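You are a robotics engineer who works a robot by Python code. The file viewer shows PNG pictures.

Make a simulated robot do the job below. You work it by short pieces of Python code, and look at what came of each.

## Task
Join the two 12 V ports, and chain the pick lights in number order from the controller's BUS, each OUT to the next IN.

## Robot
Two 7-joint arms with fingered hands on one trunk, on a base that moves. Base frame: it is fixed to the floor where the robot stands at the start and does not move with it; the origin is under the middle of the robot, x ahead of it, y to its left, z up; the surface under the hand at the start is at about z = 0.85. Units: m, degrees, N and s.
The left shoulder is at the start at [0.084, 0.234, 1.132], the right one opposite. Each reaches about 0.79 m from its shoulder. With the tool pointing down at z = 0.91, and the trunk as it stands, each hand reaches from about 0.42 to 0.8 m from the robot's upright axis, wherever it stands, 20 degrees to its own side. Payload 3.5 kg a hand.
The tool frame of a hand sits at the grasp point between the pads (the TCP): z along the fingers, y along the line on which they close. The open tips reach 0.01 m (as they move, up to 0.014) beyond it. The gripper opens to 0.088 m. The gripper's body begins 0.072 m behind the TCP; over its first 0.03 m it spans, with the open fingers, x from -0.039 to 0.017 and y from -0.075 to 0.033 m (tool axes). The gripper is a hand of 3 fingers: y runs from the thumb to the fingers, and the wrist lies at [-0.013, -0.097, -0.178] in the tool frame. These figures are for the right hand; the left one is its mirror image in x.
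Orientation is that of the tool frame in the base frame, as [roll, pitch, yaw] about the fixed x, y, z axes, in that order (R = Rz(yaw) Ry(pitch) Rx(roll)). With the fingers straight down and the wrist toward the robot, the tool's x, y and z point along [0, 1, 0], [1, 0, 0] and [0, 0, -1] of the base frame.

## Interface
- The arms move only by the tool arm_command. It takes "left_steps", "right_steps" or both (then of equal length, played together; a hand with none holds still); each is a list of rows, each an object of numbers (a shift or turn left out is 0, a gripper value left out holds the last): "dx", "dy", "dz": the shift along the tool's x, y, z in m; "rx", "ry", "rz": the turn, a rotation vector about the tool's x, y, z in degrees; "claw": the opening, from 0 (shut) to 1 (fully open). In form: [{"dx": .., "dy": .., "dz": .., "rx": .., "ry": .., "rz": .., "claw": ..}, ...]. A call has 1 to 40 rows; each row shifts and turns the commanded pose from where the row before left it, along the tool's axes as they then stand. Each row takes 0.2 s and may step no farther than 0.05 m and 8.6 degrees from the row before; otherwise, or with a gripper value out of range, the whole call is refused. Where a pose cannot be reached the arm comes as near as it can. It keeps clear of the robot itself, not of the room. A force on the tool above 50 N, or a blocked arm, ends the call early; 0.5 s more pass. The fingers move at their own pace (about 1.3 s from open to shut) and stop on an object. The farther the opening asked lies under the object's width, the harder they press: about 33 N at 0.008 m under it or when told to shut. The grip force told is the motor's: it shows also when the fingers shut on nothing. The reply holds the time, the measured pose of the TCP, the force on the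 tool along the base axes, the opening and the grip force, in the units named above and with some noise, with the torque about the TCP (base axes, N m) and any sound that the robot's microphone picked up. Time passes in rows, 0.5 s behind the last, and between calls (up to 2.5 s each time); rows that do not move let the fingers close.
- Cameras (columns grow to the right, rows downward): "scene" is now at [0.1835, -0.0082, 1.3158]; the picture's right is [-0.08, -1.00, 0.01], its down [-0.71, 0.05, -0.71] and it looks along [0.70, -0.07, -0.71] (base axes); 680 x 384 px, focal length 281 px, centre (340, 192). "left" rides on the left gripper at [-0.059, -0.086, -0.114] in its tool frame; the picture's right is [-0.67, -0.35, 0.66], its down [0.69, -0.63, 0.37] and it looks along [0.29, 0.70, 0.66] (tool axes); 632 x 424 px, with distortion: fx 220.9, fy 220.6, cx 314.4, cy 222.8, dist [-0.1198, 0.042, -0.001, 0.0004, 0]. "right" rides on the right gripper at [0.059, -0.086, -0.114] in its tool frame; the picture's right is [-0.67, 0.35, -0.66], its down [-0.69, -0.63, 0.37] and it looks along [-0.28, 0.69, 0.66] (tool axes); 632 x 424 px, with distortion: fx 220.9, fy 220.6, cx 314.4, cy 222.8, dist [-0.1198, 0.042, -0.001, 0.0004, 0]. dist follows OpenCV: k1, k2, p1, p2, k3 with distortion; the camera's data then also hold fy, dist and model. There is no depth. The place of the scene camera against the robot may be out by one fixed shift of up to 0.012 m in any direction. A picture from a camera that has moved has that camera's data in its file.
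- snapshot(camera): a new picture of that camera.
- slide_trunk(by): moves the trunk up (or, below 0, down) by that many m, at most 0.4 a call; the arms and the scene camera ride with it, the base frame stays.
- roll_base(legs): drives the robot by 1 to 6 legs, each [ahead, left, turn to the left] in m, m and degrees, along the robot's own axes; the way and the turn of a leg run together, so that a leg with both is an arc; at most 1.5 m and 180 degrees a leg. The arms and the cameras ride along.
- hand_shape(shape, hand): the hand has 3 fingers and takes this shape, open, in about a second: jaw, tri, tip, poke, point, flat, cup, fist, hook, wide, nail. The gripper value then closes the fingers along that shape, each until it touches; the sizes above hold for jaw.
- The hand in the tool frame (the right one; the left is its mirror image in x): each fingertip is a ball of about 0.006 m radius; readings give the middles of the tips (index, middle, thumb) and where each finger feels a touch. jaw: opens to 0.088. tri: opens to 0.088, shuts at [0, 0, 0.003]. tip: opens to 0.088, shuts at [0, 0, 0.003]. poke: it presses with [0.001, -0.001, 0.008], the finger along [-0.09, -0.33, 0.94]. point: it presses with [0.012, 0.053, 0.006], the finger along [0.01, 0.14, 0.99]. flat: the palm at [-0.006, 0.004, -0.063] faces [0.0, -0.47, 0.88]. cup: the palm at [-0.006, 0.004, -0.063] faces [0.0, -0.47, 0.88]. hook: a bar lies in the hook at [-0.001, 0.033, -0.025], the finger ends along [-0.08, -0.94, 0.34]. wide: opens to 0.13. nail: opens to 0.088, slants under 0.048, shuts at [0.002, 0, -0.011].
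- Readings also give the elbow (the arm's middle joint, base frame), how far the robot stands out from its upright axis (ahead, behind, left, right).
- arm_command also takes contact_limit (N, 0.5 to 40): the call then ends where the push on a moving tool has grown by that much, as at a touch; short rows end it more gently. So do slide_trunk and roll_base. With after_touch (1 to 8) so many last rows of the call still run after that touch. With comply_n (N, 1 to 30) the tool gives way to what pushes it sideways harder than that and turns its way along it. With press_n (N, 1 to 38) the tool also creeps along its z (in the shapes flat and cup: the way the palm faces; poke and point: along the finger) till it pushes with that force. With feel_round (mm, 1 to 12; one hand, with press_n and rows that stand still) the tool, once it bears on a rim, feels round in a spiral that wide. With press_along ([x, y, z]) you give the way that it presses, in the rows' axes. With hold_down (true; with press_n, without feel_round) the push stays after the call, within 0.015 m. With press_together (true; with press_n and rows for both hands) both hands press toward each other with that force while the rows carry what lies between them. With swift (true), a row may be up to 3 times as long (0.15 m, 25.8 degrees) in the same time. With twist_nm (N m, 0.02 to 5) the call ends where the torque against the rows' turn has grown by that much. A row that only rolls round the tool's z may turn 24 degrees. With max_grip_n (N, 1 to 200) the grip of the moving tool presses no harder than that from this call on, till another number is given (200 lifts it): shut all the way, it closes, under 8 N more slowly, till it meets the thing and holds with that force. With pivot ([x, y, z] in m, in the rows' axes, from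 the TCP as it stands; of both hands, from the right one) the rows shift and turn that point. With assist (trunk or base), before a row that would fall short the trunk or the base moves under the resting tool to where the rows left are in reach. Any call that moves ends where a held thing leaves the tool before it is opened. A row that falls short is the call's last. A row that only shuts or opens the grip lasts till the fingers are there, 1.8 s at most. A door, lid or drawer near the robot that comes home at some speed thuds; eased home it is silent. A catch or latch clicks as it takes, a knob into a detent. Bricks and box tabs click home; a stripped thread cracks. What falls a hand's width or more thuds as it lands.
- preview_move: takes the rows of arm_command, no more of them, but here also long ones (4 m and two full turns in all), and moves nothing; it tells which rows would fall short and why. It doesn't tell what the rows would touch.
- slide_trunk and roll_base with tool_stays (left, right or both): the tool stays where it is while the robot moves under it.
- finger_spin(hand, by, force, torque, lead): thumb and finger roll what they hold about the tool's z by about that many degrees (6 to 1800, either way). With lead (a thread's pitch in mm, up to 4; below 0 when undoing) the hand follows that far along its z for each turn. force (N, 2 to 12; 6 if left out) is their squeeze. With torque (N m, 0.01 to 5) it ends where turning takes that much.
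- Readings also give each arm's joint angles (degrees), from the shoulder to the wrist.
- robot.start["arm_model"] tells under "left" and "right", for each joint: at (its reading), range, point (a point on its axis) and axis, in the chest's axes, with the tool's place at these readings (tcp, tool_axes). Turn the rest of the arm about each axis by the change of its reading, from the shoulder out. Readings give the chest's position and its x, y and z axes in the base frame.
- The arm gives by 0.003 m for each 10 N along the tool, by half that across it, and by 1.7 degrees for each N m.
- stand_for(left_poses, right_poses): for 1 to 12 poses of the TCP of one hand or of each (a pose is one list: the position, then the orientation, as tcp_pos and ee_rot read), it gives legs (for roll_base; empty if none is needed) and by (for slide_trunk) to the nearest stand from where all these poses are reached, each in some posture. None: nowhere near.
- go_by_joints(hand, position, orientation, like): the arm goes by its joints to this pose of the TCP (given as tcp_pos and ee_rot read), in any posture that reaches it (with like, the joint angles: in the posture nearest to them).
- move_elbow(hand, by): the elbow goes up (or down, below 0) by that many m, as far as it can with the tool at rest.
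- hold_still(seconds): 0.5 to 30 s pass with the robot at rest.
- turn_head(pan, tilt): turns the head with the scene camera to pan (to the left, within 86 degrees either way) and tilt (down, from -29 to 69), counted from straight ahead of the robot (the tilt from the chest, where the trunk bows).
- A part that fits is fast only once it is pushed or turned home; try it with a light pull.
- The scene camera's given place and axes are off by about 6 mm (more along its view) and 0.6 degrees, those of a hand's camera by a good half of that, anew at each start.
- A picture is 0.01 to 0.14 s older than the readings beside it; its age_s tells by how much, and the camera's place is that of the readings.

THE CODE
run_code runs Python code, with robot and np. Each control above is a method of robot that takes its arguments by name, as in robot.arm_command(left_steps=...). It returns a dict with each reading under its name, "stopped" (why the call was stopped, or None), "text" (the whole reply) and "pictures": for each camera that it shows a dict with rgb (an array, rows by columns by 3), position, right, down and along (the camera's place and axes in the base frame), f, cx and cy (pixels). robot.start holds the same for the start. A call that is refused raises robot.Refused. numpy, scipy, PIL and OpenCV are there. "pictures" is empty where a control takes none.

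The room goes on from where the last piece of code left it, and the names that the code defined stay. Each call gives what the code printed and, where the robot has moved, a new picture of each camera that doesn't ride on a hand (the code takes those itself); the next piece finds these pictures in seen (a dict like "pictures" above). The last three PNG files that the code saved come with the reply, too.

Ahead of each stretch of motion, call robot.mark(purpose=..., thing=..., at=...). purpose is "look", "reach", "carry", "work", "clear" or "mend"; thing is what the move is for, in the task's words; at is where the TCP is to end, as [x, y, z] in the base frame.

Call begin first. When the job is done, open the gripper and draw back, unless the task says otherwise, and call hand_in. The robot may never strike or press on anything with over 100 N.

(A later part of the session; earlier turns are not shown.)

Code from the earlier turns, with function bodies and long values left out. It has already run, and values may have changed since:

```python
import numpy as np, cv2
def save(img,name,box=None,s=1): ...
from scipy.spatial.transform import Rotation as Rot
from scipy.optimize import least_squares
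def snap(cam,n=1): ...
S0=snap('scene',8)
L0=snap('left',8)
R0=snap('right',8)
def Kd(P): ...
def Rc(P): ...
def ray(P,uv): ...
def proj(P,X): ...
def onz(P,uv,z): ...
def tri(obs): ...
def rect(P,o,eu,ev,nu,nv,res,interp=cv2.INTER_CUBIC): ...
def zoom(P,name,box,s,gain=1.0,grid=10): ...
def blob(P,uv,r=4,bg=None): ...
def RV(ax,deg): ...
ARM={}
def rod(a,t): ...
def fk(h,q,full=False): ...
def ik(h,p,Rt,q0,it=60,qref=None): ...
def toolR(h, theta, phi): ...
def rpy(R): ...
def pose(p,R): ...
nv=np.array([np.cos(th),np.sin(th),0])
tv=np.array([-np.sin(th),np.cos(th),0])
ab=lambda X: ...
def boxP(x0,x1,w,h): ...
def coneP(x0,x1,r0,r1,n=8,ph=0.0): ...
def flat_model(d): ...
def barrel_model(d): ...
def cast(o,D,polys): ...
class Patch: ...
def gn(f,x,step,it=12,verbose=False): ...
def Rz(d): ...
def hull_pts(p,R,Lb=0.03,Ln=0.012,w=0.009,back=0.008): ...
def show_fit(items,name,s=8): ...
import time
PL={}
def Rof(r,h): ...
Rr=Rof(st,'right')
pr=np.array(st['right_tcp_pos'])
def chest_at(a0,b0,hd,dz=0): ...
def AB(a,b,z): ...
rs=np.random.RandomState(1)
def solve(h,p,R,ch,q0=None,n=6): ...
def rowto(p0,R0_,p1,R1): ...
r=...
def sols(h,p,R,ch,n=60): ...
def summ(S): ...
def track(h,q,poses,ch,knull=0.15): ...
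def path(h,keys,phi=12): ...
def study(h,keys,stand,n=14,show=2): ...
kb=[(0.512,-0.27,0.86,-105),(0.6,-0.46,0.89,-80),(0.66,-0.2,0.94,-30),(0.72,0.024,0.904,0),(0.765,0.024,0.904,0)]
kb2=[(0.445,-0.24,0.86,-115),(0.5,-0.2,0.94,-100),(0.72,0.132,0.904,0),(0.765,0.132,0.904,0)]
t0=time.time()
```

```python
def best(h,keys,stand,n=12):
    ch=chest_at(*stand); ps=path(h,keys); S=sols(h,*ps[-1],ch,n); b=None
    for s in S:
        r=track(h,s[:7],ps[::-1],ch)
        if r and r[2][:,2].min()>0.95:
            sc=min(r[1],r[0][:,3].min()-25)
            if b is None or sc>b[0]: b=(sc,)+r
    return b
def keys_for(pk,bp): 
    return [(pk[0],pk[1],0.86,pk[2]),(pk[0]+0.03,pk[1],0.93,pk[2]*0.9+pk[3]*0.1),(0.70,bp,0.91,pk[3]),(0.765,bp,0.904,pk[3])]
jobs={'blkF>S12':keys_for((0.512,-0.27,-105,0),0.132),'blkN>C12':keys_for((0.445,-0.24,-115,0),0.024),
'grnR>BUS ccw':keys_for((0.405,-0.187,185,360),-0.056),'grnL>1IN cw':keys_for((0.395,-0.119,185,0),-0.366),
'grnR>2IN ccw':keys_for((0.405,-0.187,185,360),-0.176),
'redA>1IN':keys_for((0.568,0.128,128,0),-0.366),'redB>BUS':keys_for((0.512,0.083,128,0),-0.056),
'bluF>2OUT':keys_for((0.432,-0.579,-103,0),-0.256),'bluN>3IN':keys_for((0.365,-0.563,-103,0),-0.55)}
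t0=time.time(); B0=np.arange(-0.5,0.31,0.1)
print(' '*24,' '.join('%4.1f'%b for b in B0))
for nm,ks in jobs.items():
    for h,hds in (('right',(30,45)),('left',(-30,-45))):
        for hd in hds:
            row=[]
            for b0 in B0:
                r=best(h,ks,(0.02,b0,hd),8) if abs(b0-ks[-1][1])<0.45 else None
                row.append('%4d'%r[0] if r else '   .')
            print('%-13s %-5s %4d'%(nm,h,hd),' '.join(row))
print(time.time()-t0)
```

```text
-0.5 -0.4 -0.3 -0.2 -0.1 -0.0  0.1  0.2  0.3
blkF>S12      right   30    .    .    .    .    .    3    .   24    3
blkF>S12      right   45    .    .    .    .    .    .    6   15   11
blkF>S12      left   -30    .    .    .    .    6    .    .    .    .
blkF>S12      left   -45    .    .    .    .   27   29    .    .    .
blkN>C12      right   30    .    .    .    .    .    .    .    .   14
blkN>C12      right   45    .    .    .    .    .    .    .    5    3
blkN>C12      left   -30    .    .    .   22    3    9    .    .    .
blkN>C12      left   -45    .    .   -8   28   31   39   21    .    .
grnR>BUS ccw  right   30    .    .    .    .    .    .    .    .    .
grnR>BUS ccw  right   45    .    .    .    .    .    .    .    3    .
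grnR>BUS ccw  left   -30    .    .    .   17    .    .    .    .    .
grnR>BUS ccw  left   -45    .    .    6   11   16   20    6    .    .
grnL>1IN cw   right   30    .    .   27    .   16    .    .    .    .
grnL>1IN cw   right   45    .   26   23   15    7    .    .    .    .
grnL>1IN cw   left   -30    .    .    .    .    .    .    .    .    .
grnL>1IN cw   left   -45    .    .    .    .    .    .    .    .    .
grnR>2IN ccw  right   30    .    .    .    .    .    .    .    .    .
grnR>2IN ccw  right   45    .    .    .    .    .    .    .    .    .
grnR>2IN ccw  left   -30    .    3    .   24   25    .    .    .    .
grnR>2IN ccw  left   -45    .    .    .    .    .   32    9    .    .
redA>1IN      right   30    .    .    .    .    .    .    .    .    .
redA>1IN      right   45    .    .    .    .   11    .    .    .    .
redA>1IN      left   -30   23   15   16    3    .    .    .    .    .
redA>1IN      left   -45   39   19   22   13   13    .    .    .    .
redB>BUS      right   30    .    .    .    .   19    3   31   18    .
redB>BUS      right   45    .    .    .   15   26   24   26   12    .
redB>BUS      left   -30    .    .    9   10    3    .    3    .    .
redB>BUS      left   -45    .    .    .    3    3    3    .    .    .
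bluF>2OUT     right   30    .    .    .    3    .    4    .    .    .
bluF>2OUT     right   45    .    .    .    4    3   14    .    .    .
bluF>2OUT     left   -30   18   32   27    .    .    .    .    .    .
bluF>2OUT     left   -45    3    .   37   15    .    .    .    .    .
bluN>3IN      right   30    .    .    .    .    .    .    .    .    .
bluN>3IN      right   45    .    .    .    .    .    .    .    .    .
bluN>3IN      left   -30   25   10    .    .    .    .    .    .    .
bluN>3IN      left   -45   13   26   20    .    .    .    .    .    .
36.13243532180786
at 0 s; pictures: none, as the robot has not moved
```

```python
kb=[(0.512,-0.27,0.86,-108),(0.515,-0.30,0.885,-100),(0.54,-0.46,0.91,-60),(0.62,-0.25,0.96,-25),(0.70,0.024,0.91,0),(0.765,0.024,0.904,0)]
kb2=[(0.445,-0.24,0.86,-125),(0.48,-0.2,0.95,-110),(0.70,0.132,0.91,0),(0.765,0.132,0.904,0)]
for stand in [(0.01,-0.08,-45),(0.01,-0.08,-52),(0.01,-0.12,-45),(0.01,-0.04,-50)]:
    r=study('left',kb,stand,n=30,show=0)
    for sg in (1,-1):
        for x in [x for x in r if np.sign(x[0][0][5])==sg][:2]: print('    m',round(x[1]),'pick',x[0][-1].round(0),'ins',x[0][0].round(0),'min q4',x[0][:,3].min().round(0),'elbow z',x[2][[-1,0],2].round(2))
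    r=study('left',kb2,stand,n=30,show=0)
    for sg in (1,-1):
        for x in [x for x in r if np.sign(x[0][0][5])==sg][:2]: print('    m',round(x[1]),'pick',x[0][-1].round(0),'ins',x[0][0].round(0),'min q4',x[0][:,3].min().round(0),'elbow z',x[2][[-1,0],2].round(2))
```

```text
left (0.01, -0.08, -45) 13 / 21
    m 37 pick [  64.   53.  -48.   77. -114.  126.   15.] ins [  18.   69.   20.   66. -121.   98.   78.] min q4 44.0 elbow z [1.04 1.02]
    m 33 pick [ 85.  60. -87.  77. -78. 100.  17.] ins [ 67. 102. -88.  68. -36.  58.  68.] min q4 44.0 elbow z [1.13 1.18]
    m 8 pick [  57.   44.  -30.   76.  156. -146.  -60.] ins [  22.   63.   28.   66.  114. -107.  -39.] min q4 44.0 elbow z [0.99 1.  ]
left (0.01, -0.08, -45) 7 / 15
    m 33 pick [  62.   56.  -52.   94. -114.  127.   12.] ins [   6.   78.   21.   52. -103.   98.   61.] min q4 52.0 elbow z [1.04 1.06]
    m 30 pick [  64.   57.  -55.   94. -110.  124.   13.] ins [  2.  88.   3.  52. -76.  86.  61.] min q4 52.0 elbow z [1.05 1.1 ]
left (0.01, -0.08, -52) 4 / 22
    m 41 pick [  60.   67.  -52.   85. -100.  114.   21.] ins [ -7.  78.  27.  68. -98.  85.  80.] min q4 59.0 elbow z [1.07 1.06]
    m 3 pick [115.   6. 143.  85.  28. 119. -68.] ins [111.  68. 143.  68.  54.  92.   5.] min q4 59.0 elbow z [1.18 1.22]
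    m 3 pick [ 100.   -7.  115.   85.  -20. -161. -140.] ins [  84.   49.  116.   70.   -3. -136.  -89.] min q4 60.0 elbow z [1.09 1.1 ]
    m 3 pick [ 100.   -7.  115.   85.  -20. -161. -140.] ins [  78.   46.  111.   70.   13. -145.  -78.] min q4 60.0 elbow z [1.09 1.08]
left (0.01, -0.08, -52) 3 / 14
    m 28 pick [  49.   61.  -37.  101. -119.  132.   13.] ins [  -2.   69.   49.   54. -128.  113.   53.] min q4 54.0 elbow z [1.02 1.03]
    m 21 pick [ 70.  72. -70. 102. -91. 105.  19.] ins [  53.  110. -104.   55.  -10.   76.   34.] min q4 55.0 elbow z [1.11 1.2 ]
    m 3 pick [ 103.  -20.  117.  101.  -37. -152. -169.] ins [  93.   77.  144.   53.  -56. -111. -112.] min q4 53.0 elbow z [1.09 1.17]
left (0.01, -0.12, -45) 13 / 16
    m 44 pick [  61.   61.  -51.   84. -107.  120.   17.] ins [  12.   75.   18.   62. -109.   94.   74.] min q4 60.0 elbow z [1.05 1.05]
    m 31 pick [ 81.  67. -84.  85. -80. 100.  18.] ins [ 62. 104. -88.  64. -32.  63.  60.] min q4 60.0 elbow z [1.13 1.18]
    m 13 pick [ 105.  -10.  122.   85.  -37. -148. -153.] ins [  98.   53.  131.   63.  -40. -113. -107.] min q4 60.0 elbow z [1.11 1.16]
    m 9 pick [  57.   57.  -42.   84.  155. -128.  -74.] ins [  8.  89.  -4.  62. 148. -76. -63.] min q4 60.0 elbow z [1.03 1.11]
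left (0.01, -0.12, -45) 3 / 13
    m 27 pick [ 70.  68. -68. 102. -96. 111.  16.] ins [ 48. 102. -87.  45. -25.  82.  38.] min q4 45.0 elbow z [1.09 1.17]
    m 3 pick [122. -13. 144. 101.  27. 115. -87.] ins [ 87.  72. 143.  44.  56. 116.  -2.] min q4 44.0 elbow z [1.18 1.15]
left (0.01, -0.04, -50) 14 / 23
    m 29 pick [ 83.  62. -85.  75. -78. 101.  19.] ins [ 66. 106. -91.  73. -32.  53.  70.] min q4 37.0 elbow z [1.12 1.19]
    m 29 pick [ 88.  62. -92.  75. -72.  97.  18.] ins [  78.  106. -103.   72.  -31.   53.   69.] min q4 37.0 elbow z [1.14 1.2 ]
    m 13 pick [ 103.   -6.  121.   74.  -28. -151. -138.] ins [  96.   46.  124.   72.  -28. -118. -102.] min q4 37.0 elbow z [1.11 1.15]
    m 11 pick [  60.   51.  -39.   74.  153. -132.  -71.] ins [  2.  86.   7.  70. 136. -73. -52.] min q4 37.0 elbow z [1.02 1.09]
left (0.01, -0.04, -50) 12 / 18
    m 25 pick [  58.   53.  -43.   91. -122.  133.   11.] ins [   7.   66.   45.   61. -135.  114.   60.] min q4 61.0 elbow z [1.02 1.01]
    m 24 pick [  58.   53.  -43.   91. -122.  134.   11.] ins [   7.   65.   46.   61. -137.  115.   59.] min q4 61.0 elbow z [1.02 1.01]
    m 3 pick [ 109.  -20.  123.   92.  -42. -145. -164.] ins [  72.   53.  111.   62.   21. -150.  -74.] min q4 62.0 elbow z [1.11 1.07]
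    m 3 pick [ 109.  -20.  123.   92.  -42. -145. -164.] ins [  80.   56.  119.   61.   -3. -138.  -89.] min q4 61.0 elbow z [1.11 1.1 ]
at 0 s; pictures: none, as the robot has not moved
```

```python
LOG=[]
def brief(r,h='left'):
    global cur
    if h+'_tcp_pos' in r: cur=r; LOG.append(r)
    ks=['stopped','time_s',h+'_tcp_pos',h+'_ee_rot',h+'_wrist_force',h+'_ft_torque',h+'_opening',h+'_finger_force',h+'_joint angles',h+'_elbow']
    print({k:r.get(k) for k in ks})
    known=set(robot.start.keys())
    for k in r:
        if k not in known: print('  ',k,':',r[k])
def leg_to(a0,b0,hd):
    x,y,h=cur['robot x, y, heading']; d=(a0*nv+b0*tv)[:2]-[x,y]; turn=13.2+hd-h
    t=np.radians(turn); v=Rz(-(h+turn/2))[:2,:2]@d/np.sinc(t/2/np.pi)
    return [float(v[0]),float(v[1]),float(turn)]
cur=robot.start
leg=leg_to(0.01,-0.10,-48); print(leg)
robot.mark(purpose='reach',thing='black 12 V cable, first plug',at=[0.558,-0.142,0.95])
r=robot.roll_base(legs=[leg]); brief(r); print(r['robot x, y, heading'],r['chest position'],r['stands out'])
r=robot.turn_head(pan=34,tilt=36); brief(r)
S1=snap('scene',6); L1=snap('left',6); R1=snap('right',6)
save(np.hstack([L1['rgb'],R1['rgb']]),'a.png')
```

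```text
[0.060451951944339145, -0.0867069913484412, -34.8]
{'stopped': None, 'time_s': 2.5, 'left_tcp_pos': [0.5648, -0.1631, 1.1572], 'left_ee_rot': [-179.8, 0.1, 54.6], 'left_wrist_force': [-0.3, 0.9, -0.2], 'left_ft_torque': [-0.02, -0.01, 0.01], 'left_opening': 0.0878, 'left_finger_force': 0.1, 'left_joint angles': [92.5, 85.9, -42.7, 117.6, 123.8, -112.6, 91.9], 'left_elbow': [0.4989, 0.1662, 1.2133]}
[0.03, -0.0968, -35.1] [0.0517, -0.1148, 1.1229] [0.536, 0.265, 0.555, 0.498]
{'stopped': None, 'time_s': 4.0, 'left_tcp_pos': [0.5638, -0.1628, 1.1555], 'left_ee_rot': [-179.9, 0.1, 54.6], 'left_wrist_force': [0.4, 0.0, 0.3], 'left_ft_torque': [-0.02, 0.02, -0.01], 'left_opening': 0.0878, 'left_finger_force': 0.1, 'left_joint angles': [92.5, 86.0, -42.7, 117.6, 123.8, -112.6, 91.9], 'left_elbow': [0.4997, 0.1669, 1.2136]}
at 4 s; pictures: scene, a.png
```

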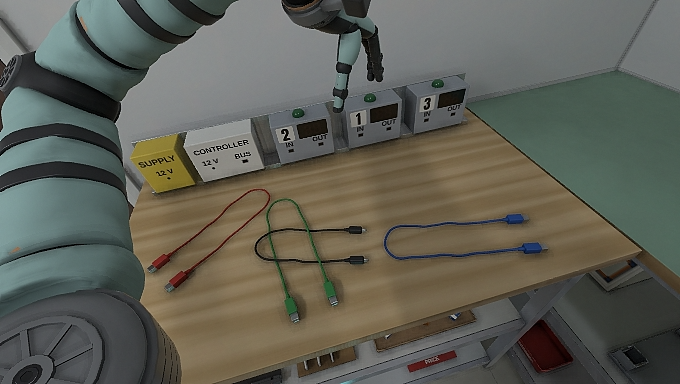

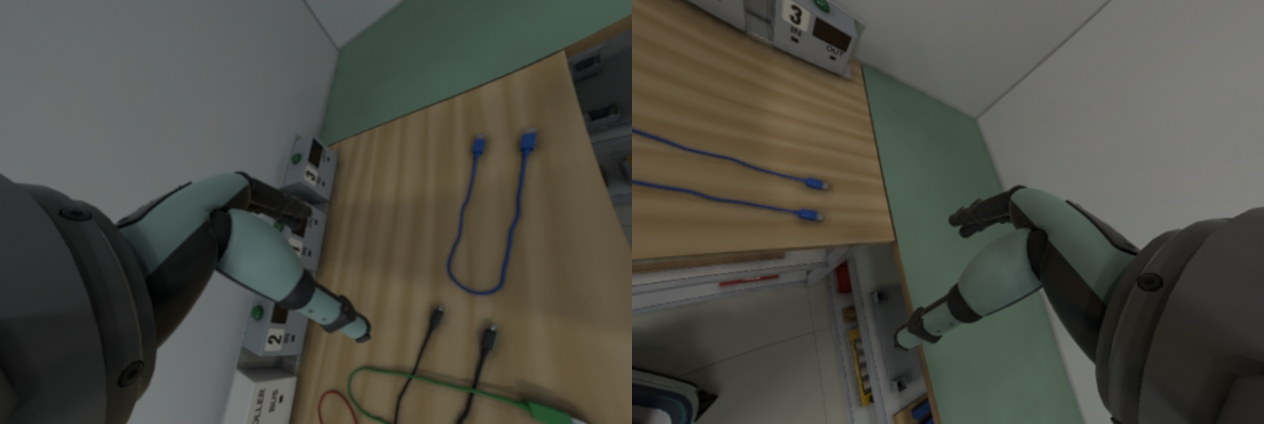

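```python
PICS={}
def addpic(name,P,cam,stand): P['cam']=cam; P['stand']=stand; PICS[name]=P
for n_,P,c,s in [('S0',S0,'S',0),('L0',L0,'L',0),('R0',R0,'R',0),('S1',S1,'S',1),('L1',L1,'L',1),('R1',R1,'R',1)]: addpic(n_,P,c,s)
CAL={c:np.zeros(6) for c in 'SLR'}; STD={0:np.zeros(3),1:np.zeros(3)}; PERR={}
def corr(P,cal=None,extra=None):
    c=CAL[P['cam']] if cal is None else cal
    R=Rc(P); Q=dict(P); pos=P['position']+R@c[:3]; R2=R@Rot.from_rotvec(c[3:]).as_matrix()
    if extra is not None: pos=pos+extra[:3]; R2=Rot.from_rotvec(extra[3:]).as_matrix()@R2
    Q['position']=pos; Q['right'],Q['down'],Q['along']=R2.T; return Q
PT={'S12':AB(0.781,0.134,0.904),'C12':AB(0.781,0.0245,0.904),'BUS':AB(0.781,-0.055,0.904),'2IN':AB(0.780,-0.175,0.904),'2OUT':AB(0.780,-0.2546,0.904),'1IN':AB(0.780,-0.3645,0.904),'1OUT':AB(0.780,-0.4445,0.904),'3IN':AB(0.78,-0.555,0.904),'3OUT':AB(0.78,-0.635,0.904)}
PORTS=list(PT)
def portsheet(names,fn,keys=None):
    rows=[]
    for n_ in names:
        P=corr(PICS[n_]); row=[]
        for k in (keys or PORTS):
            uv=proj(P,PT[k])
            im=zoom(P,None,(uv[0]-10,uv[1]-10,uv[0]+10,uv[1]+10),7,1.5,0) if abs(uv).max()<2000 else np.zeros((140,140,3),np.uint8)
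            im=im[:139,:139].copy(); cv2.drawMarker(im,(70,70),(255,0,0),0,8); cv2.putText(im,n_+' '+k,(2,12),0,0.4,(255,255,0),1); row.append(np.pad(im,((0,2),(0,2),(0,0))))
        rows.append(np.hstack(row))
    save(np.vstack(rows),fn)
portsheet(['S0','L0','R0','S1','L1','R1'],'a.png')
```

```text
at 4 s; pictures: a.png
```

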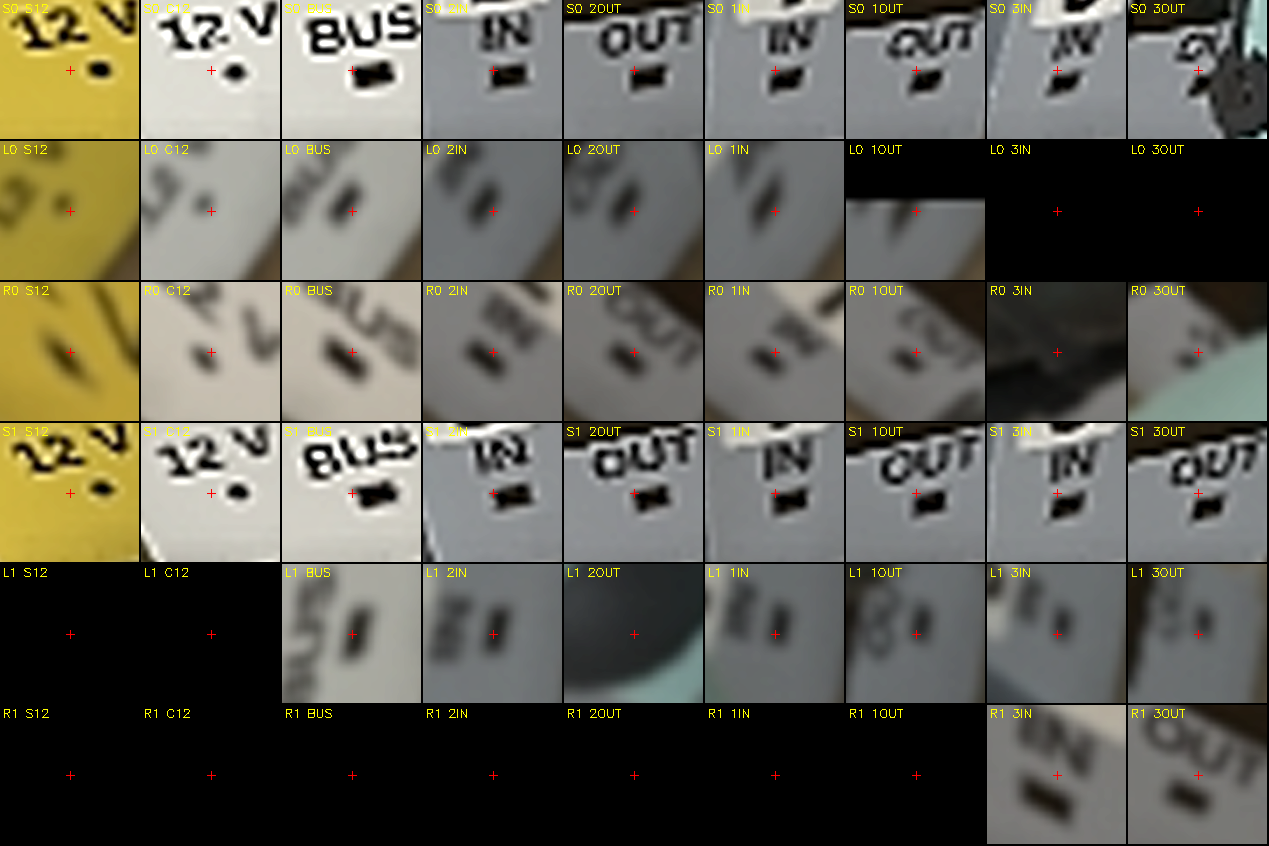

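```python
from scipy import ndimage as ndi
def dblob(P,uv,r=9,s=6,seek=3.0):
    x0,y0=uv[0]-r,uv[1]-r
    u,v=np.meshgrid(x0+np.arange(2*r*s+1)/s,y0+np.arange(2*r*s+1)/s)
    g=cv2.remap(P['rgb'].astype(np.float32).mean(2),u.astype(np.float32),v.astype(np.float32),cv2.INTER_CUBIC)
    d=np.hypot(u-uv[0],v-uv[1]); gs=cv2.GaussianBlur(g,(0,0),s*0.5)
    i=np.unravel_index(np.argmin(np.where(d<seek,gs,1e9)),g.shape); lo=g[i]; bg=np.percentile(g,60)
    t=lo+0.6*(bg-lo); lab,n=ndi.label(g<t); m=lab==lab[i]
    w=np.clip(t-g,0,0.4*(bg-lo))*m
    return np.array([(w*u).sum(),(w*v).sum()])/w.sum()
OBS=[]
def addports(n_,keys,seek=3.0,off=(0,0),r=9):
    P=corr(PICS[n_])
    for k in keys:
        uv=dblob(P,proj(P,PT[k])+off,r=r,seek=seek); OBS.append((n_,k,uv,0.25))
addports('S0',PORTS[:8],off=(2,0.7)); addports('L0',PORTS[:6],off=(-1,-1)); addports('R0',PORTS[:7],off=(-1,1)); addports('S1',PORTS,off=(2.5,1)); addports('L1',['BUS','2IN','1IN','1OUT','3IN','3OUT'],off=(1,-1)); addports('R1',['3IN','3OUT'],off=(-1.3,3.5))
DF=np.array([0.0262,0.0145,0.011,0.012,0.012,0.007]); DB=np.array([0.0245,0.014,0.009,0.0055])
def model_of(k): return barrel_model(DB) if k.startswith('blk') else flat_model(DF)
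def fit_on_table(P,k,x0,z,mask=None,coarse=True):
    md=model_of(k); x=np.array(x0,float); sig=0.5 if P['cam']=='S' else 0.9
    if coarse:
        pa=Patch(P,hull_pts(np.r_[x[:2],z],Rz(x[2]),0.026,w=0.016,Ln=0.02,back=0.015),sig=sig*1.5,ss=2,mask=mask)
        c=[(np.sum(pa.res(np.r_[x[:2]+[dx,dy],z],Rz(x[2]),md)**2),dx,dy) for dx in np.arange(-.012,.0121,.004) for dy in np.arange(-.012,.0121,.004)]
        x[:2]+=min(c)[1:]
    for _ in range(2):
        pa=Patch(P,hull_pts(np.r_[x[:2],z],Rz(x[2]),0.026),sig=sig,ss=3,mask=mask)
        x,e=gn(lambda x: pa.res(np.r_[x[:2],z],Rz(x[2]),md),x,[3e-4,3e-4,1],8)
    return x,e,(pa,np.r_[x[:2],z],Rz(x[2]),md)
items=[]
vis={'S0':list(PL),'S1':list(PL),'L0':['redA','redB'],'R0':['grnL','grnR','blkF','blkN','bluN'],'L1':['blkF','blkN','bluF','bluN'],'R1':['bluF','bluN']}
for n_,ks in vis.items():
    P=corr(PICS[n_])
    for k in ks:
        x,e,it=fit_on_table(P,k,PL[k],0.856); c=np.r_[x[:2],0.856]+Rz(x[2])@[-0.013,0,0]
        OBS.append((n_,k,proj(P,c),0.35)); PT[k]=c; items.append(it); print(n_,k,x.round(4),round(e,1))
show_fit(items[16:],'a.png',3)
```

```text
S0 redA [  0.5099   0.2608 143.5483] 10.8
S0 redB [  0.4673   0.2067 141.0046] 11.0
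S0 grnL [ 3.962000e-01 -3.020000e-02  2.026695e+02] 8.0
S0 grnR [ 4.195000e-01 -9.510000e-02  1.968119e+02] 7.1
S0 bluF [  0.5532  -0.4753 -91.5561] 8.1
S0 bluN [  0.4841  -0.4732 -91.3858] 8.0
S0 blkF [  0.5585  -0.1571 -97.072 ] 9.5
S0 blkN [  0.4879  -0.1547 -94.0862] 10.8
S1 redA [  0.5118   0.2601 139.6782] 14.6
S1 redB [  0.4685   0.2063 135.9659] 12.5
S1 grnL [ 3.954000e-01 -3.280000e-02  2.022986e+02] 10.9
S1 grnR [ 4.186000e-01 -9.720000e-02  1.971361e+02] 12.6
S1 bluF [  0.5534  -0.4767 -91.6051] 7.2
S1 bluN [  0.4846  -0.4749 -90.7369] 7.4
S1 blkF [  0.5591  -0.1581 -97.1438] 11.2
S1 blkN [  0.4881  -0.156  -95.4231] 10.7
L0 redA [  0.51     0.2671 141.4898] 3.5
L0 redB [  0.4677   0.2105 141.2135] 4.4
R0 grnL [ 3.900000e-01 -2.670000e-02  2.013289e+02] 4.2
R0 grnR [ 4.143000e-01 -9.260000e-02  1.970335e+02] 3.9
R0 blkF [  0.5569  -0.1549 -95.1472] 3.3
R0 blkN [  0.4854  -0.1526 -92.85  ] 3.6
R0 bluN [  0.4816  -0.4757 -91.3434] 2.3
L1 blkF [  0.5571  -0.1586 -96.3879] 3.2
L1 blkN [  0.4842  -0.157  -95.1669] 4.4
L1 bluF [  0.554   -0.4854 -92.2787] 2.3
L1 bluN [  0.4829  -0.4838 -92.263 ] 3.4
R1 bluF [  0.5482  -0.4758 -91.6434] 2.7
R1 bluN [  0.4786  -0.4746 -91.1218] 2.7
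at 4 s; pictures: a.png
```

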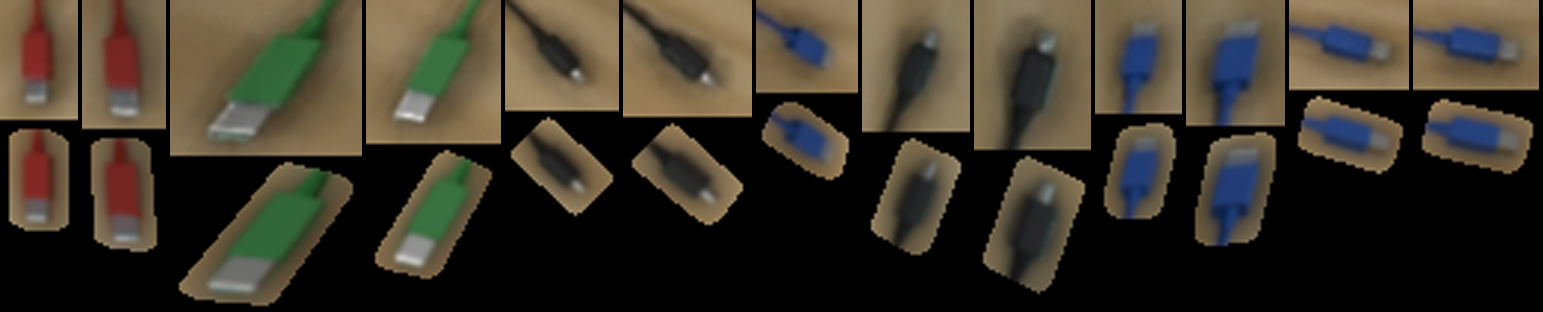

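```python
def stand_extra(P,s):
    # s: dx,dy,dyaw of the stand about the base position
    o=np.r_[BASEXY[P['stand']],0]; rv=np.array([0,0,s[2]])
    return np.r_[np.r_[s[:2],0]+np.cross(rv,P['position']-o),rv]
BASEXY={0:np.array([0,0.]),1:np.array([0.03,-0.097])}
TCPOBS=[]   # (picture, point in tool frame -> uv) handled as fixed points
def BA(verbose=True,sb=(0.001,0.001),sp=(0.0005,0.0012)):
    global ZT,FACE
    keys=sorted({o[1] for o in OBS}); pics=sorted({o[0] for o in OBS}); sts=sorted({PICS[p]['stand'] for p in pics})
    x0=np.r_[np.concatenate([CAL[c] for c in 'SLR']),np.concatenate([STD[s] for s in sts]),np.concatenate([PERR.get(p,np.zeros(6)) for p in pics]),np.concatenate([PT[k] for k in keys]),FACE,ZT]
    byp={p:[o for o in OBS if o[0]==p] for p in pics}
    def un(x):
        cal={c:x[6*i:6*i+6] for i,c in enumerate('SLR')}; j=18
        std={s:x[j+3*i:j+3*i+3] for i,s in enumerate(sts)}; j+=3*len(sts)
        pe={p:x[j+6*i:j+6*i+6] for i,p in enumerate(pics)}; j+=6*len(pics)
        pt={k:x[j+3*i:j+3*i+3] for i,k in enumerate(keys)}
        return cal,std,pe,pt,x[-4:-1],x[-1]
    def f(x,det=False):
        cal,std,pe,pt,face,zt=un(x); r=[]; D={}
        for p in pics:
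            P=PICS[p]; Q=corr(P,cal[P['cam']],pe[p]+stand_extra(P,std[P['stand']]))
            e=proj(Q,np.array([pt[o[1]] for o in byp[p]]))-np.array([o[2] for o in byp[p]]); D[p]=e
            r.append((e/np.array([o[3] for o in byp[p]])[:,None]).ravel()); r.append(pe[p]/np.repeat(sp,3))
        for pn,X,uv,sg in TCPOBS:
            e=proj(corr(PICS[pn],cal[PICS[pn]['cam']]),X)-uv; r.append(e/sg); D.setdefault('tips',[]).append(e)
        r.append(cal['S']/np.repeat([0.008,0.008],3)); r+= [cal[c]/np.repeat([0.003,0.005],3) for c in 'LR']
        r+=[std[s]/np.array([sb[0],sb[0],sb[1]]) for s in sts]
        n_=np.array([np.cos(face[0]),np.sin(face[0]),0])
        for k in keys:
            if k in PORTS: r.append([(pt[k]@n_-face[1])/0.0004,(pt[k][2]-face[2])/0.0002])
            elif k[:3] in('red','grn','blu'): r.append([(pt[k][2]-zt-0.0055)/0.0007])
            elif k[:3]=='blk': r.append([(pt[k][2]-zt-0.0068)/0.0007])
        r.append([(zt-ZT0[0])/ZT0[1]])
        return D if det else np.concatenate(r)
    s=least_squares(f,x0,loss='soft_l1',f_scale=2.0,x_scale=0.001)
    cal,std,pe,pt,FACE,ZT=un(s.x); CAL.update(cal); STD.update(std); PERR.update(pe); PT.update(pt)
    cov=np.linalg.inv(s.jac.T@s.jac); sd=un(np.sqrt(np.diag(cov)))
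    if verbose:
        for c in 'SLR': print(c,(cal[c][:3]*1000).round(1),np.degrees(cal[c][3:]).round(2),'+-',(sd[0][c][:3]*1000).round(1),np.degrees(sd[0][c][3:]).round(2))
        print('stands',{k:(v*1000).round(1).tolist() for k,v in std.items()})
        print('face',np.degrees(FACE[0]).round(2),FACE[1:].round(4),'table',round(ZT,4),'+-',(sd[4]*1000).round(1),round(sd[5]*1000,1))
        print({p:np.sqrt((np.array(e)**2).mean()).round(2) for p,e in f(s.x,True).items()})
        for k in keys:
            if verbose==2 or k in PORTS: print(k,pt[k].round(4),ab(pt[k]),(sd[3][k]*1000).round(1))
    return f(s.x,True)
FACE=np.array([np.radians(13.2),0.78,0.904]); ZT=0.852; ZT0=(0.85,0.02)
D=BA(2)
```

```text
S [-4.1 -2.2 -9.9] [-0.2  -0.05 -0.14] +- [1.7 2.5 1.8] [0.18 0.15 0.14]
L [-0.7  4.5  1.9] [0.19 0.2  0.31] +- [2.2 2.  2.2] [0.16 0.18 0.14]
R [-0.1 -0.9 -0.5] [0.14 0.22 0.18] +- [2.1 1.9 2. ] [0.17 0.17 0.15]
stands {0: [-0.6, -0.4, -0.3], 1: [0.6, 0.4, 0.2]}
face 12.61 [0.7816 0.9035] table 0.8516 +- [3.5 4.6 3.3] 3.4
{'L0': np.float64(0.12), 'L1': np.float64(0.07), 'R0': np.float64(0.1), 'R1': np.float64(0.07), 'S0': np.float64(0.14), 'S1': np.float64(0.14)}
1IN [ 0.8406 -0.1774  0.9035] [ 0.7779 -0.3646  0.9035] [4.9 2.7 3.3]
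1OUT [ 0.858  -0.2553  0.9034] [ 0.777  -0.4445  0.9034] [5.  3.  3.3]
2IN [0.7991 0.0078 0.9034] [ 0.7798 -0.1749  0.9034] [4.5 2.7 3.3]
2OUT [ 0.8166 -0.0702  0.9035] [ 0.779  -0.2548  0.9035] [4.7 2.6 3.3]
3IN [ 0.8819 -0.3622  0.9034] [ 0.7759 -0.5541  0.9034] [5.3 3.3 3.3]
3OUT [ 0.8994 -0.4402  0.9035] [ 0.7751 -0.6339  0.9035] [5.5 3.7 3.3]
BUS [0.7729 0.1249 0.9034] [ 0.781  -0.0549  0.9034] [4.4 2.9 3.3]
C12 [0.7556 0.2027 0.9035] [0.7819 0.0248 0.9035] [4.3 3.2 3.3]
S12 [0.7316 0.3099 0.9035] [0.783  0.1346 0.9035] [4.3 3.6 3.3]
blkF [ 0.5587 -0.1412  0.8581] [ 0.5117 -0.2651  0.8581] [3.1 2.1 3.5]
blkN [ 0.4866 -0.1391  0.8581] [ 0.442  -0.2465  0.8581] [2.7 1.9 3.5]
bluF [ 0.5528 -0.4638  0.8573] [ 0.4323 -0.5777  0.8573] [3.3 3.2 3.5]
bluN [ 0.4827 -0.4621  0.8573] [ 0.3644 -0.5601  0.8573] [2.9 3.  3.5]
grnL [ 0.4038 -0.0215  0.8572] [ 0.3882 -0.1131  0.8572] [2.4 1.9 3.5]
grnR [ 0.4282 -0.0883  0.8571] [ 0.3967 -0.1838  0.8571] [2.4 1.8 3.5]
redA [0.5175 0.261  0.8571] [0.5634 0.1359 0.8571] [3.1 3.  3.5]
redB [0.4743 0.2057 0.8572] [0.5087 0.092  0.8572] [2.9 2.7 3.5]
at 4 s; pictures: none, as the robot has not moved
```

```python
TH=np.degrees(FACE[0]); PHI=12
def chest(r=None):
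    r=r or cur; M=np.array(r['chest axes']).T; u,s,vt=np.linalg.svd(M); return np.array(r['chest position']),u@vt
def hv(d): return np.array([np.cos(np.radians(d)),np.sin(np.radians(d)),0])
pg=PT['blkF']-0.004*hv(-96); pg[2]=0.925; Rg=toolR('left',-96,PHI)
pc,Rx=chest(); q,e=ik('left',Rx.T@(pg-pc),Rx.T@Rg,[61,61,-51,84,-107,120,17]); print(q.round(0),e)
q0=np.array(cur['left_joint angles'])
for s in np.linspace(0,1,11):
    p_,R_,pts,_=fk('left',q0+(q-q0)*s,True); print(round(s,1),ab(Rx@p_+pc),ab(Rx@pts[5]+pc),ab(Rx@pts[3]+pc))
print(robot.stand_for(left_poses=[pose(pg,Rg),pose(pg-[0,0,0.063],Rg),pose(AB(0.54,-0.46,0.91),toolR('left',TH-60,PHI)),pose(PT['C12']-0.017*hv(TH),toolR('left',TH,PHI)),pose(PT['S12']-0.017*hv(TH),toolR('left',TH,PHI))])['text'])
```

```text
[  64.   69.  -47.   89. -103.  126.   18.] 0.00010037365908741958
0.0 [ 0.51   -0.2843  1.1585] [ 0.4554 -0.2028  1.3362] [0.523  0.049  1.2153]
0.1 [ 0.5374 -0.348   1.1817] [ 0.4743 -0.2153  1.3217] [0.527  0.042  1.2054]
0.2 [ 0.5603 -0.3985  1.22  ] [ 0.4929 -0.227   1.305 ] [0.5306 0.0356 1.1947]
0.3 [ 0.5653 -0.4312  1.2591] [ 0.5111 -0.2375  1.2861] [0.5337 0.0298 1.1833]
0.4 [ 0.5474 -0.4483  1.2803] [ 0.5287 -0.2468  1.2651] [0.5363 0.0246 1.1711]
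0.5 [ 0.5138 -0.4535  1.2681] [ 0.5455 -0.2548  1.2421] [0.5383 0.02   1.1584]
0.6 [ 0.4801 -0.4471  1.2179] [ 0.5614 -0.2612  1.2172] [0.5397 0.016  1.1451]
0.7 [ 0.4619 -0.4255  1.1387] [ 0.5762 -0.2661  1.1905] [0.5405 0.0128 1.1313]
0.8 [ 0.4662 -0.3849  1.0503] [ 0.5897 -0.2692  1.1622] [0.5405 0.0103 1.117 ]
0.9 [ 0.4878 -0.3268  0.9744] [ 0.6019 -0.2705  1.1325] [0.5399 0.0084 1.1025]
1.0 [ 0.513  -0.2612  0.925 ] [ 0.6125 -0.2699  1.1016] [0.5384 0.0073 1.0877]
legs: [[-0.075, 0.15, 0.0], [0.0, 0.0, -30.0]]
by: -0.1
at 4 s; pictures: scene
```

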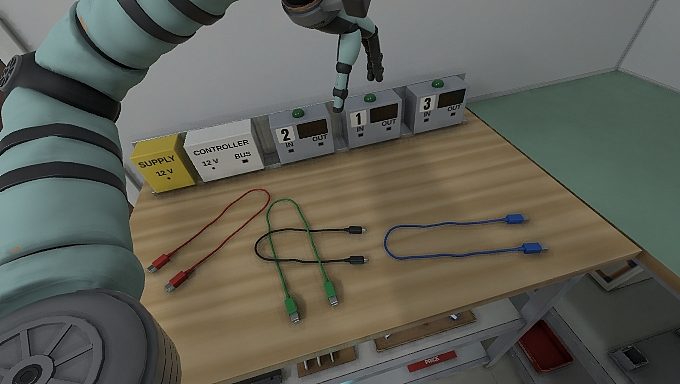

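```python
def sf(p,R): 
    r=robot.stand_for(left_poses=[pose(p,R)]); return r['text'].replace('\n',' ')
for nm,p_,R_ in [('pre',pg,Rg),('pick',pg-[0,0,0.063],Rg),('pull',AB(0.54,-0.46,0.91),toolR('left',TH-60,PHI)),('C12',PT['C12']-0.017*hv(TH),toolR('left',TH,PHI)),('S12',PT['S12']-0.017*hv(TH),toolR('left',TH,PHI)),('near',PT['blkN']+[0,0,0.004],toolR('left',-95,PHI)),('near2',PT['blkN']+[0,0,0.004],toolR('left',-125,PHI))]:
    print(nm,sf(p_,R_))
Rl=Rof(cur,'left'); pl=np.array(cur['left_tcp_pos'])
print(robot.preview_move(left_steps=[rowto(pl,Rl,pg,Rg)])['text'])
print(robot.preview_move(left_steps=[rowto(pl,Rl,pg-[0,0,0.063],Rg)])['text'])
print(robot.preview_move(left_steps=[rowto(pl,Rl,PT['S12']-0.017*hv(TH),toolR('left',TH,PHI))])['text'])
print(robot.preview_move(left_steps=[rowto(pl,Rl,PT['C12']-0.017*hv(TH),toolR('left',TH,PHI))])['text'])
```

```text
pre legs: [] by: 0.0
pick legs: [] by: 0.0
pull legs: [[0.075, -0.075, 0.0]] by: 0.0
C12 legs: [[-0.075, 0.075, 0.0]] by: -0.1
S12 legs: [[-0.15, 0.15, 0.0]] by: -0.1
near legs: [] by: 0.0
near2 legs: [] by: 0.0
left hand would fall short: row 1 (row 1: joint 5 at its end (1 is at the shoulder); short by 0.016 m and 11.0 degrees; another posture of the arm reaches the last pose; with assist the robot looks for a place from which the rows are in reach)
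left fingertips at the last pose, as now bent (base frame): [[0.51, -0.127, 0.924], [0.508, -0.141, 0.926], [0.608, -0.142, 0.926]]
every row is in reach
left fingertips at the last pose, as now bent (base frame): [[0.51, -0.127, 0.861], [0.508, -0.141, 0.863], [0.608, -0.142, 0.863]]
every row is in reach
left fingertips at the last pose, as now bent (base frame): [[0.721, 0.258, 0.902], [0.734, 0.26, 0.904], [0.704, 0.356, 0.904]]
every row is in reach
left fingertips at the last pose, as now bent (base frame): [[0.745, 0.151, 0.902], [0.759, 0.153, 0.904], [0.728, 0.248, 0.904]]
at 4 s; pictures: scene
```

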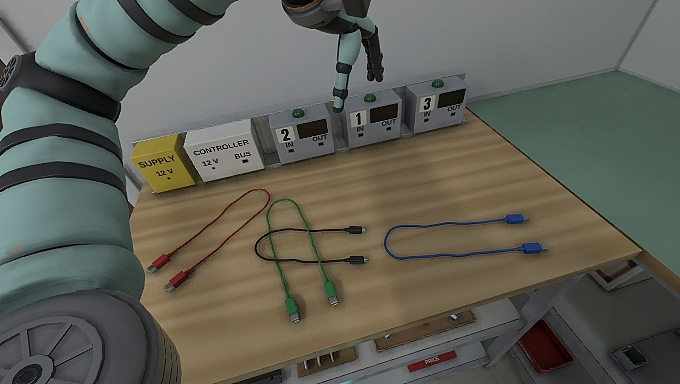

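```python
robot.mark(purpose='reach',thing='black 12 V cable, first plug',at=[float(v) for v in pg-[0,0,0.063]])
r=robot.go_by_joints(hand='left',position=[float(v) for v in pg],orientation=[float(v) for v in rpy(Rg)],like=[float(v) for v in q]); brief(r)
print(pg,rpy(Rg),r['chest position'],r['left_fingertips'])
L2=snap('left',6); addpic('L2',L2,'L',1)
zoom(L2,'a.png',(0,0,632,424),2,1.6,grid=50)
```

```text
{'stopped': None, 'time_s': 8.7, 'left_tcp_pos': [0.5578, -0.1387, 0.9259], 'left_ee_rot': [-180.0, -11.7, -96.0], 'left_wrist_force': [0.5, 0.0, 0.3], 'left_ft_torque': [0.0, 0.0, 0.03], 'left_opening': 0.0879, 'left_finger_force': 0.0, 'left_joint angles': [63.1, 69.2, -46.2, 90.5, -103.5, 126.0, 18.9], 'left_elbow': [0.5227, 0.1332, 1.0875]}
[ 0.55913415 -0.13724093  0.925     ] [180. -12. -96.] [0.0517, -0.1136, 1.1219] [[-0.0051, 0.0496, 0.0021], [0.0094, 0.0498, 0.0025], [0.0006, -0.05, 0.0005]]
at 9 s; pictures: scene, a.png
```

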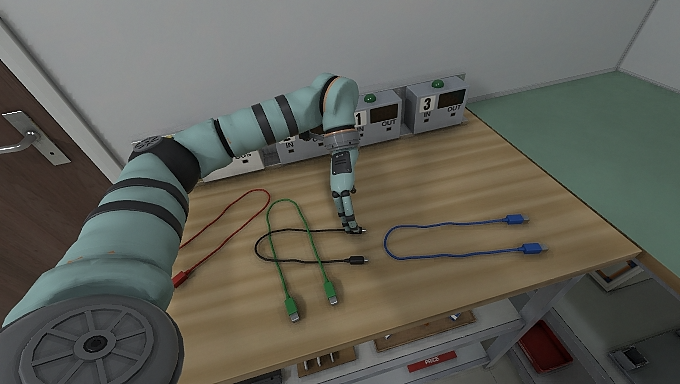

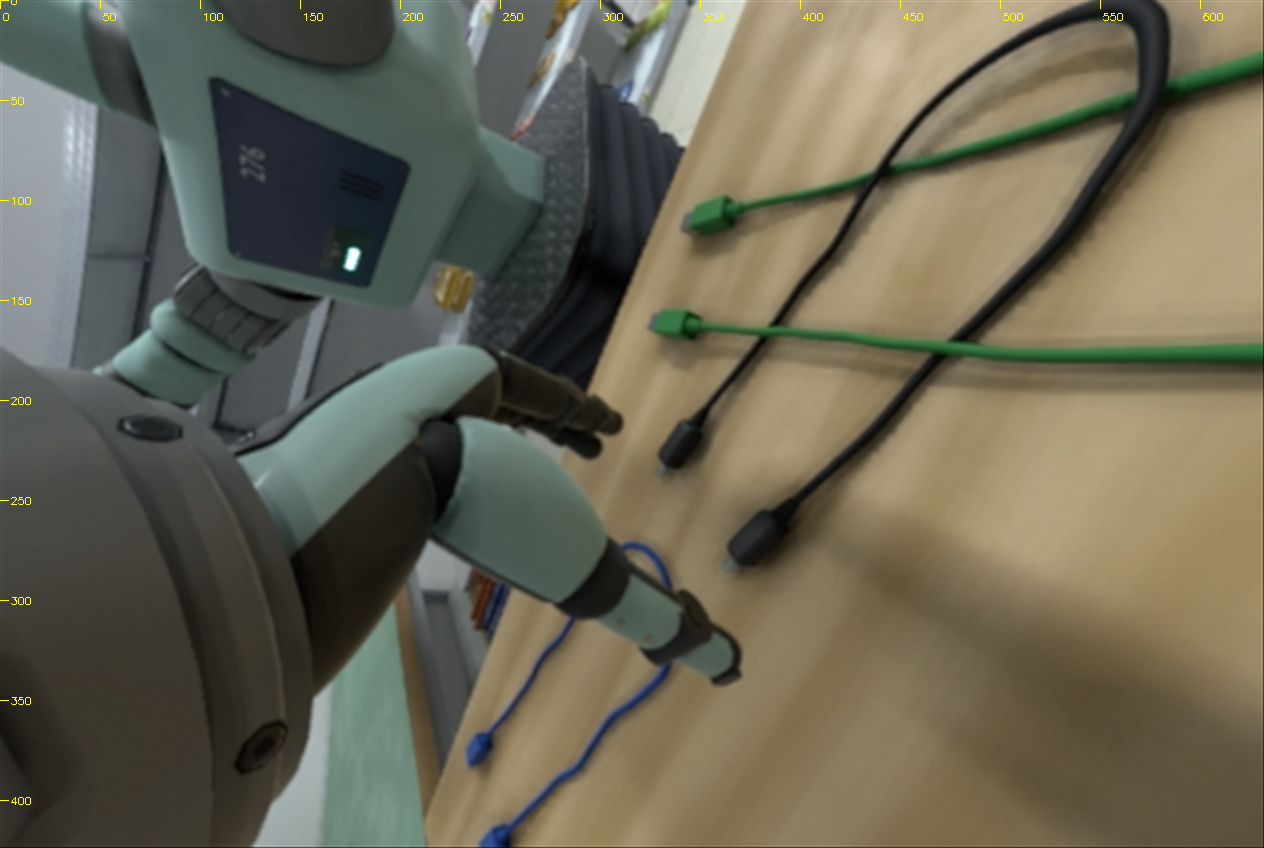

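```python
P=corr(L2); items=[]
for k in ['blkF','blkN','grnR','grnL','bluF','bluN']:
    if k=='bluF': continue
    c=PT[k]; a=PL[k][2]; f0=c+0.013*hv(a)
    x,e,it=fit_on_table(P,k,[f0[0],f0[1],a],c[2]); c2=np.r_[x[:2],c[2]]+Rz(x[2])@[-0.013,0,0]
    OBS.append(('L2',k,proj(P,c2),0.35)); items.append(it); print(k,x.round(4),((c2-c)*1000).round(1),round(e,1))
show_fit(items,'a.png',5)
D=BA(2)
zoom(L2,'b.png',(320,200,420,300),8,2.0)
```

```text
blkF [  0.5583  -0.1523 -98.24  ] [1.4 1.8 0. ] 3.9
blkN [  0.4894  -0.1485 -94.702 ] [3.9 3.5 0. ] 5.5
grnR [ 4.159000e-01 -9.110000e-02  1.986648e+02] [0.  1.3 0. ] 4.3
grnL [ 3.935000e-01 -2.480000e-02  2.010851e+02] [1.8 1.3 0. ] 6.4
bluN [  0.4837  -0.4702 -92.6311] [1.6 4.9 0. ] 5.5
S [-4.5 -1.5 -9.9] [-0.15 -0.09 -0.16] +- [1.3 2.2 1.7] [0.16 0.13 0.11]
L [-1.4  5.1  2.3] [0.16 0.18 0.3 ] +- [1.7 1.  1.5] [0.13 0.15 0.11]
R [-0.5 -1.  -0.4] [0.18 0.22 0.18] +- [1.7 1.5 1.7] [0.16 0.15 0.12]
stands {0: [-0.6, -0.2, -0.2], 1: [0.6, 0.2, 0.2]}
face 12.64 [0.7831 0.9024] table 0.8503 +- [2.9 1.5 2.7] 2.4
{'L0': np.float64(0.12), 'L1': np.float64(0.09), 'L2': np.float64(0.23), 'R0': np.float64(0.1), 'R1': np.float64(0.07), 'S0': np.float64(0.14), 'S1': np.float64(0.14)}
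1IN [ 0.8422 -0.1767  0.9024] [ 0.7796 -0.3643  0.9024] [1.7 1.5 2.7]
1OUT [ 0.8597 -0.2548  0.9024] [ 0.7788 -0.4444  0.9024] [1.8 1.7 2.7]
2IN [0.8005 0.009  0.9024] [ 0.7814 -0.1741  0.9024] [1.5 1.3 2.7]
2OUT [ 0.8181 -0.0692  0.9024] [ 0.7807 -0.2542  0.9024] [1.6 1.4 2.7]
3IN [ 0.8837 -0.362   0.9024] [ 0.7777 -0.5542  0.9024] [2.  2.  2.7]
3OUT [ 0.9013 -0.4401  0.9024] [ 0.7769 -0.6343  0.9024] [2.2 2.2 2.7]
BUS [0.7742 0.1263 0.9024] [ 0.7826 -0.0538  0.9024] [1.4 1.3 2.7]
C12 [0.7567 0.2043 0.9024] [0.7834 0.0261 0.9024] [1.5 1.3 2.7]
S12 [0.7326 0.3119 0.9024] [0.7844 0.1363 0.9024] [1.6 1.5 2.7]
blkF [ 0.5597 -0.1408  0.8568] [ 0.5127 -0.2648  0.8568] [1.  1.1 2.4]
blkN [ 0.4876 -0.1382  0.8556] [ 0.4432 -0.2459  0.8556] [1.  1.1 2.5]
bluF [ 0.5538 -0.4639  0.856 ] [ 0.4332 -0.5781  0.856 ] [1.6 1.7 2.5]
bluN [ 0.4835 -0.4622  0.856 ] [ 0.3651 -0.5604  0.856 ] [1.5 1.7 2.4]
grnL [ 0.404  -0.0207  0.856 ] [ 0.3886 -0.1124  0.856 ] [1.  1.  2.4]
grnR [ 0.4282 -0.0878  0.8566] [ 0.3969 -0.1833  0.8566] [1.1 1.  2.4]
redA [0.5179 0.2626 0.8558] [0.5642 0.1374 0.8558] [1.3 1.2 2.5]
redB [0.4746 0.2071 0.8559] [0.5094 0.0933 0.8559] [1.2 1.1 2.5]
at 9 s; pictures: a.png, b.png
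```

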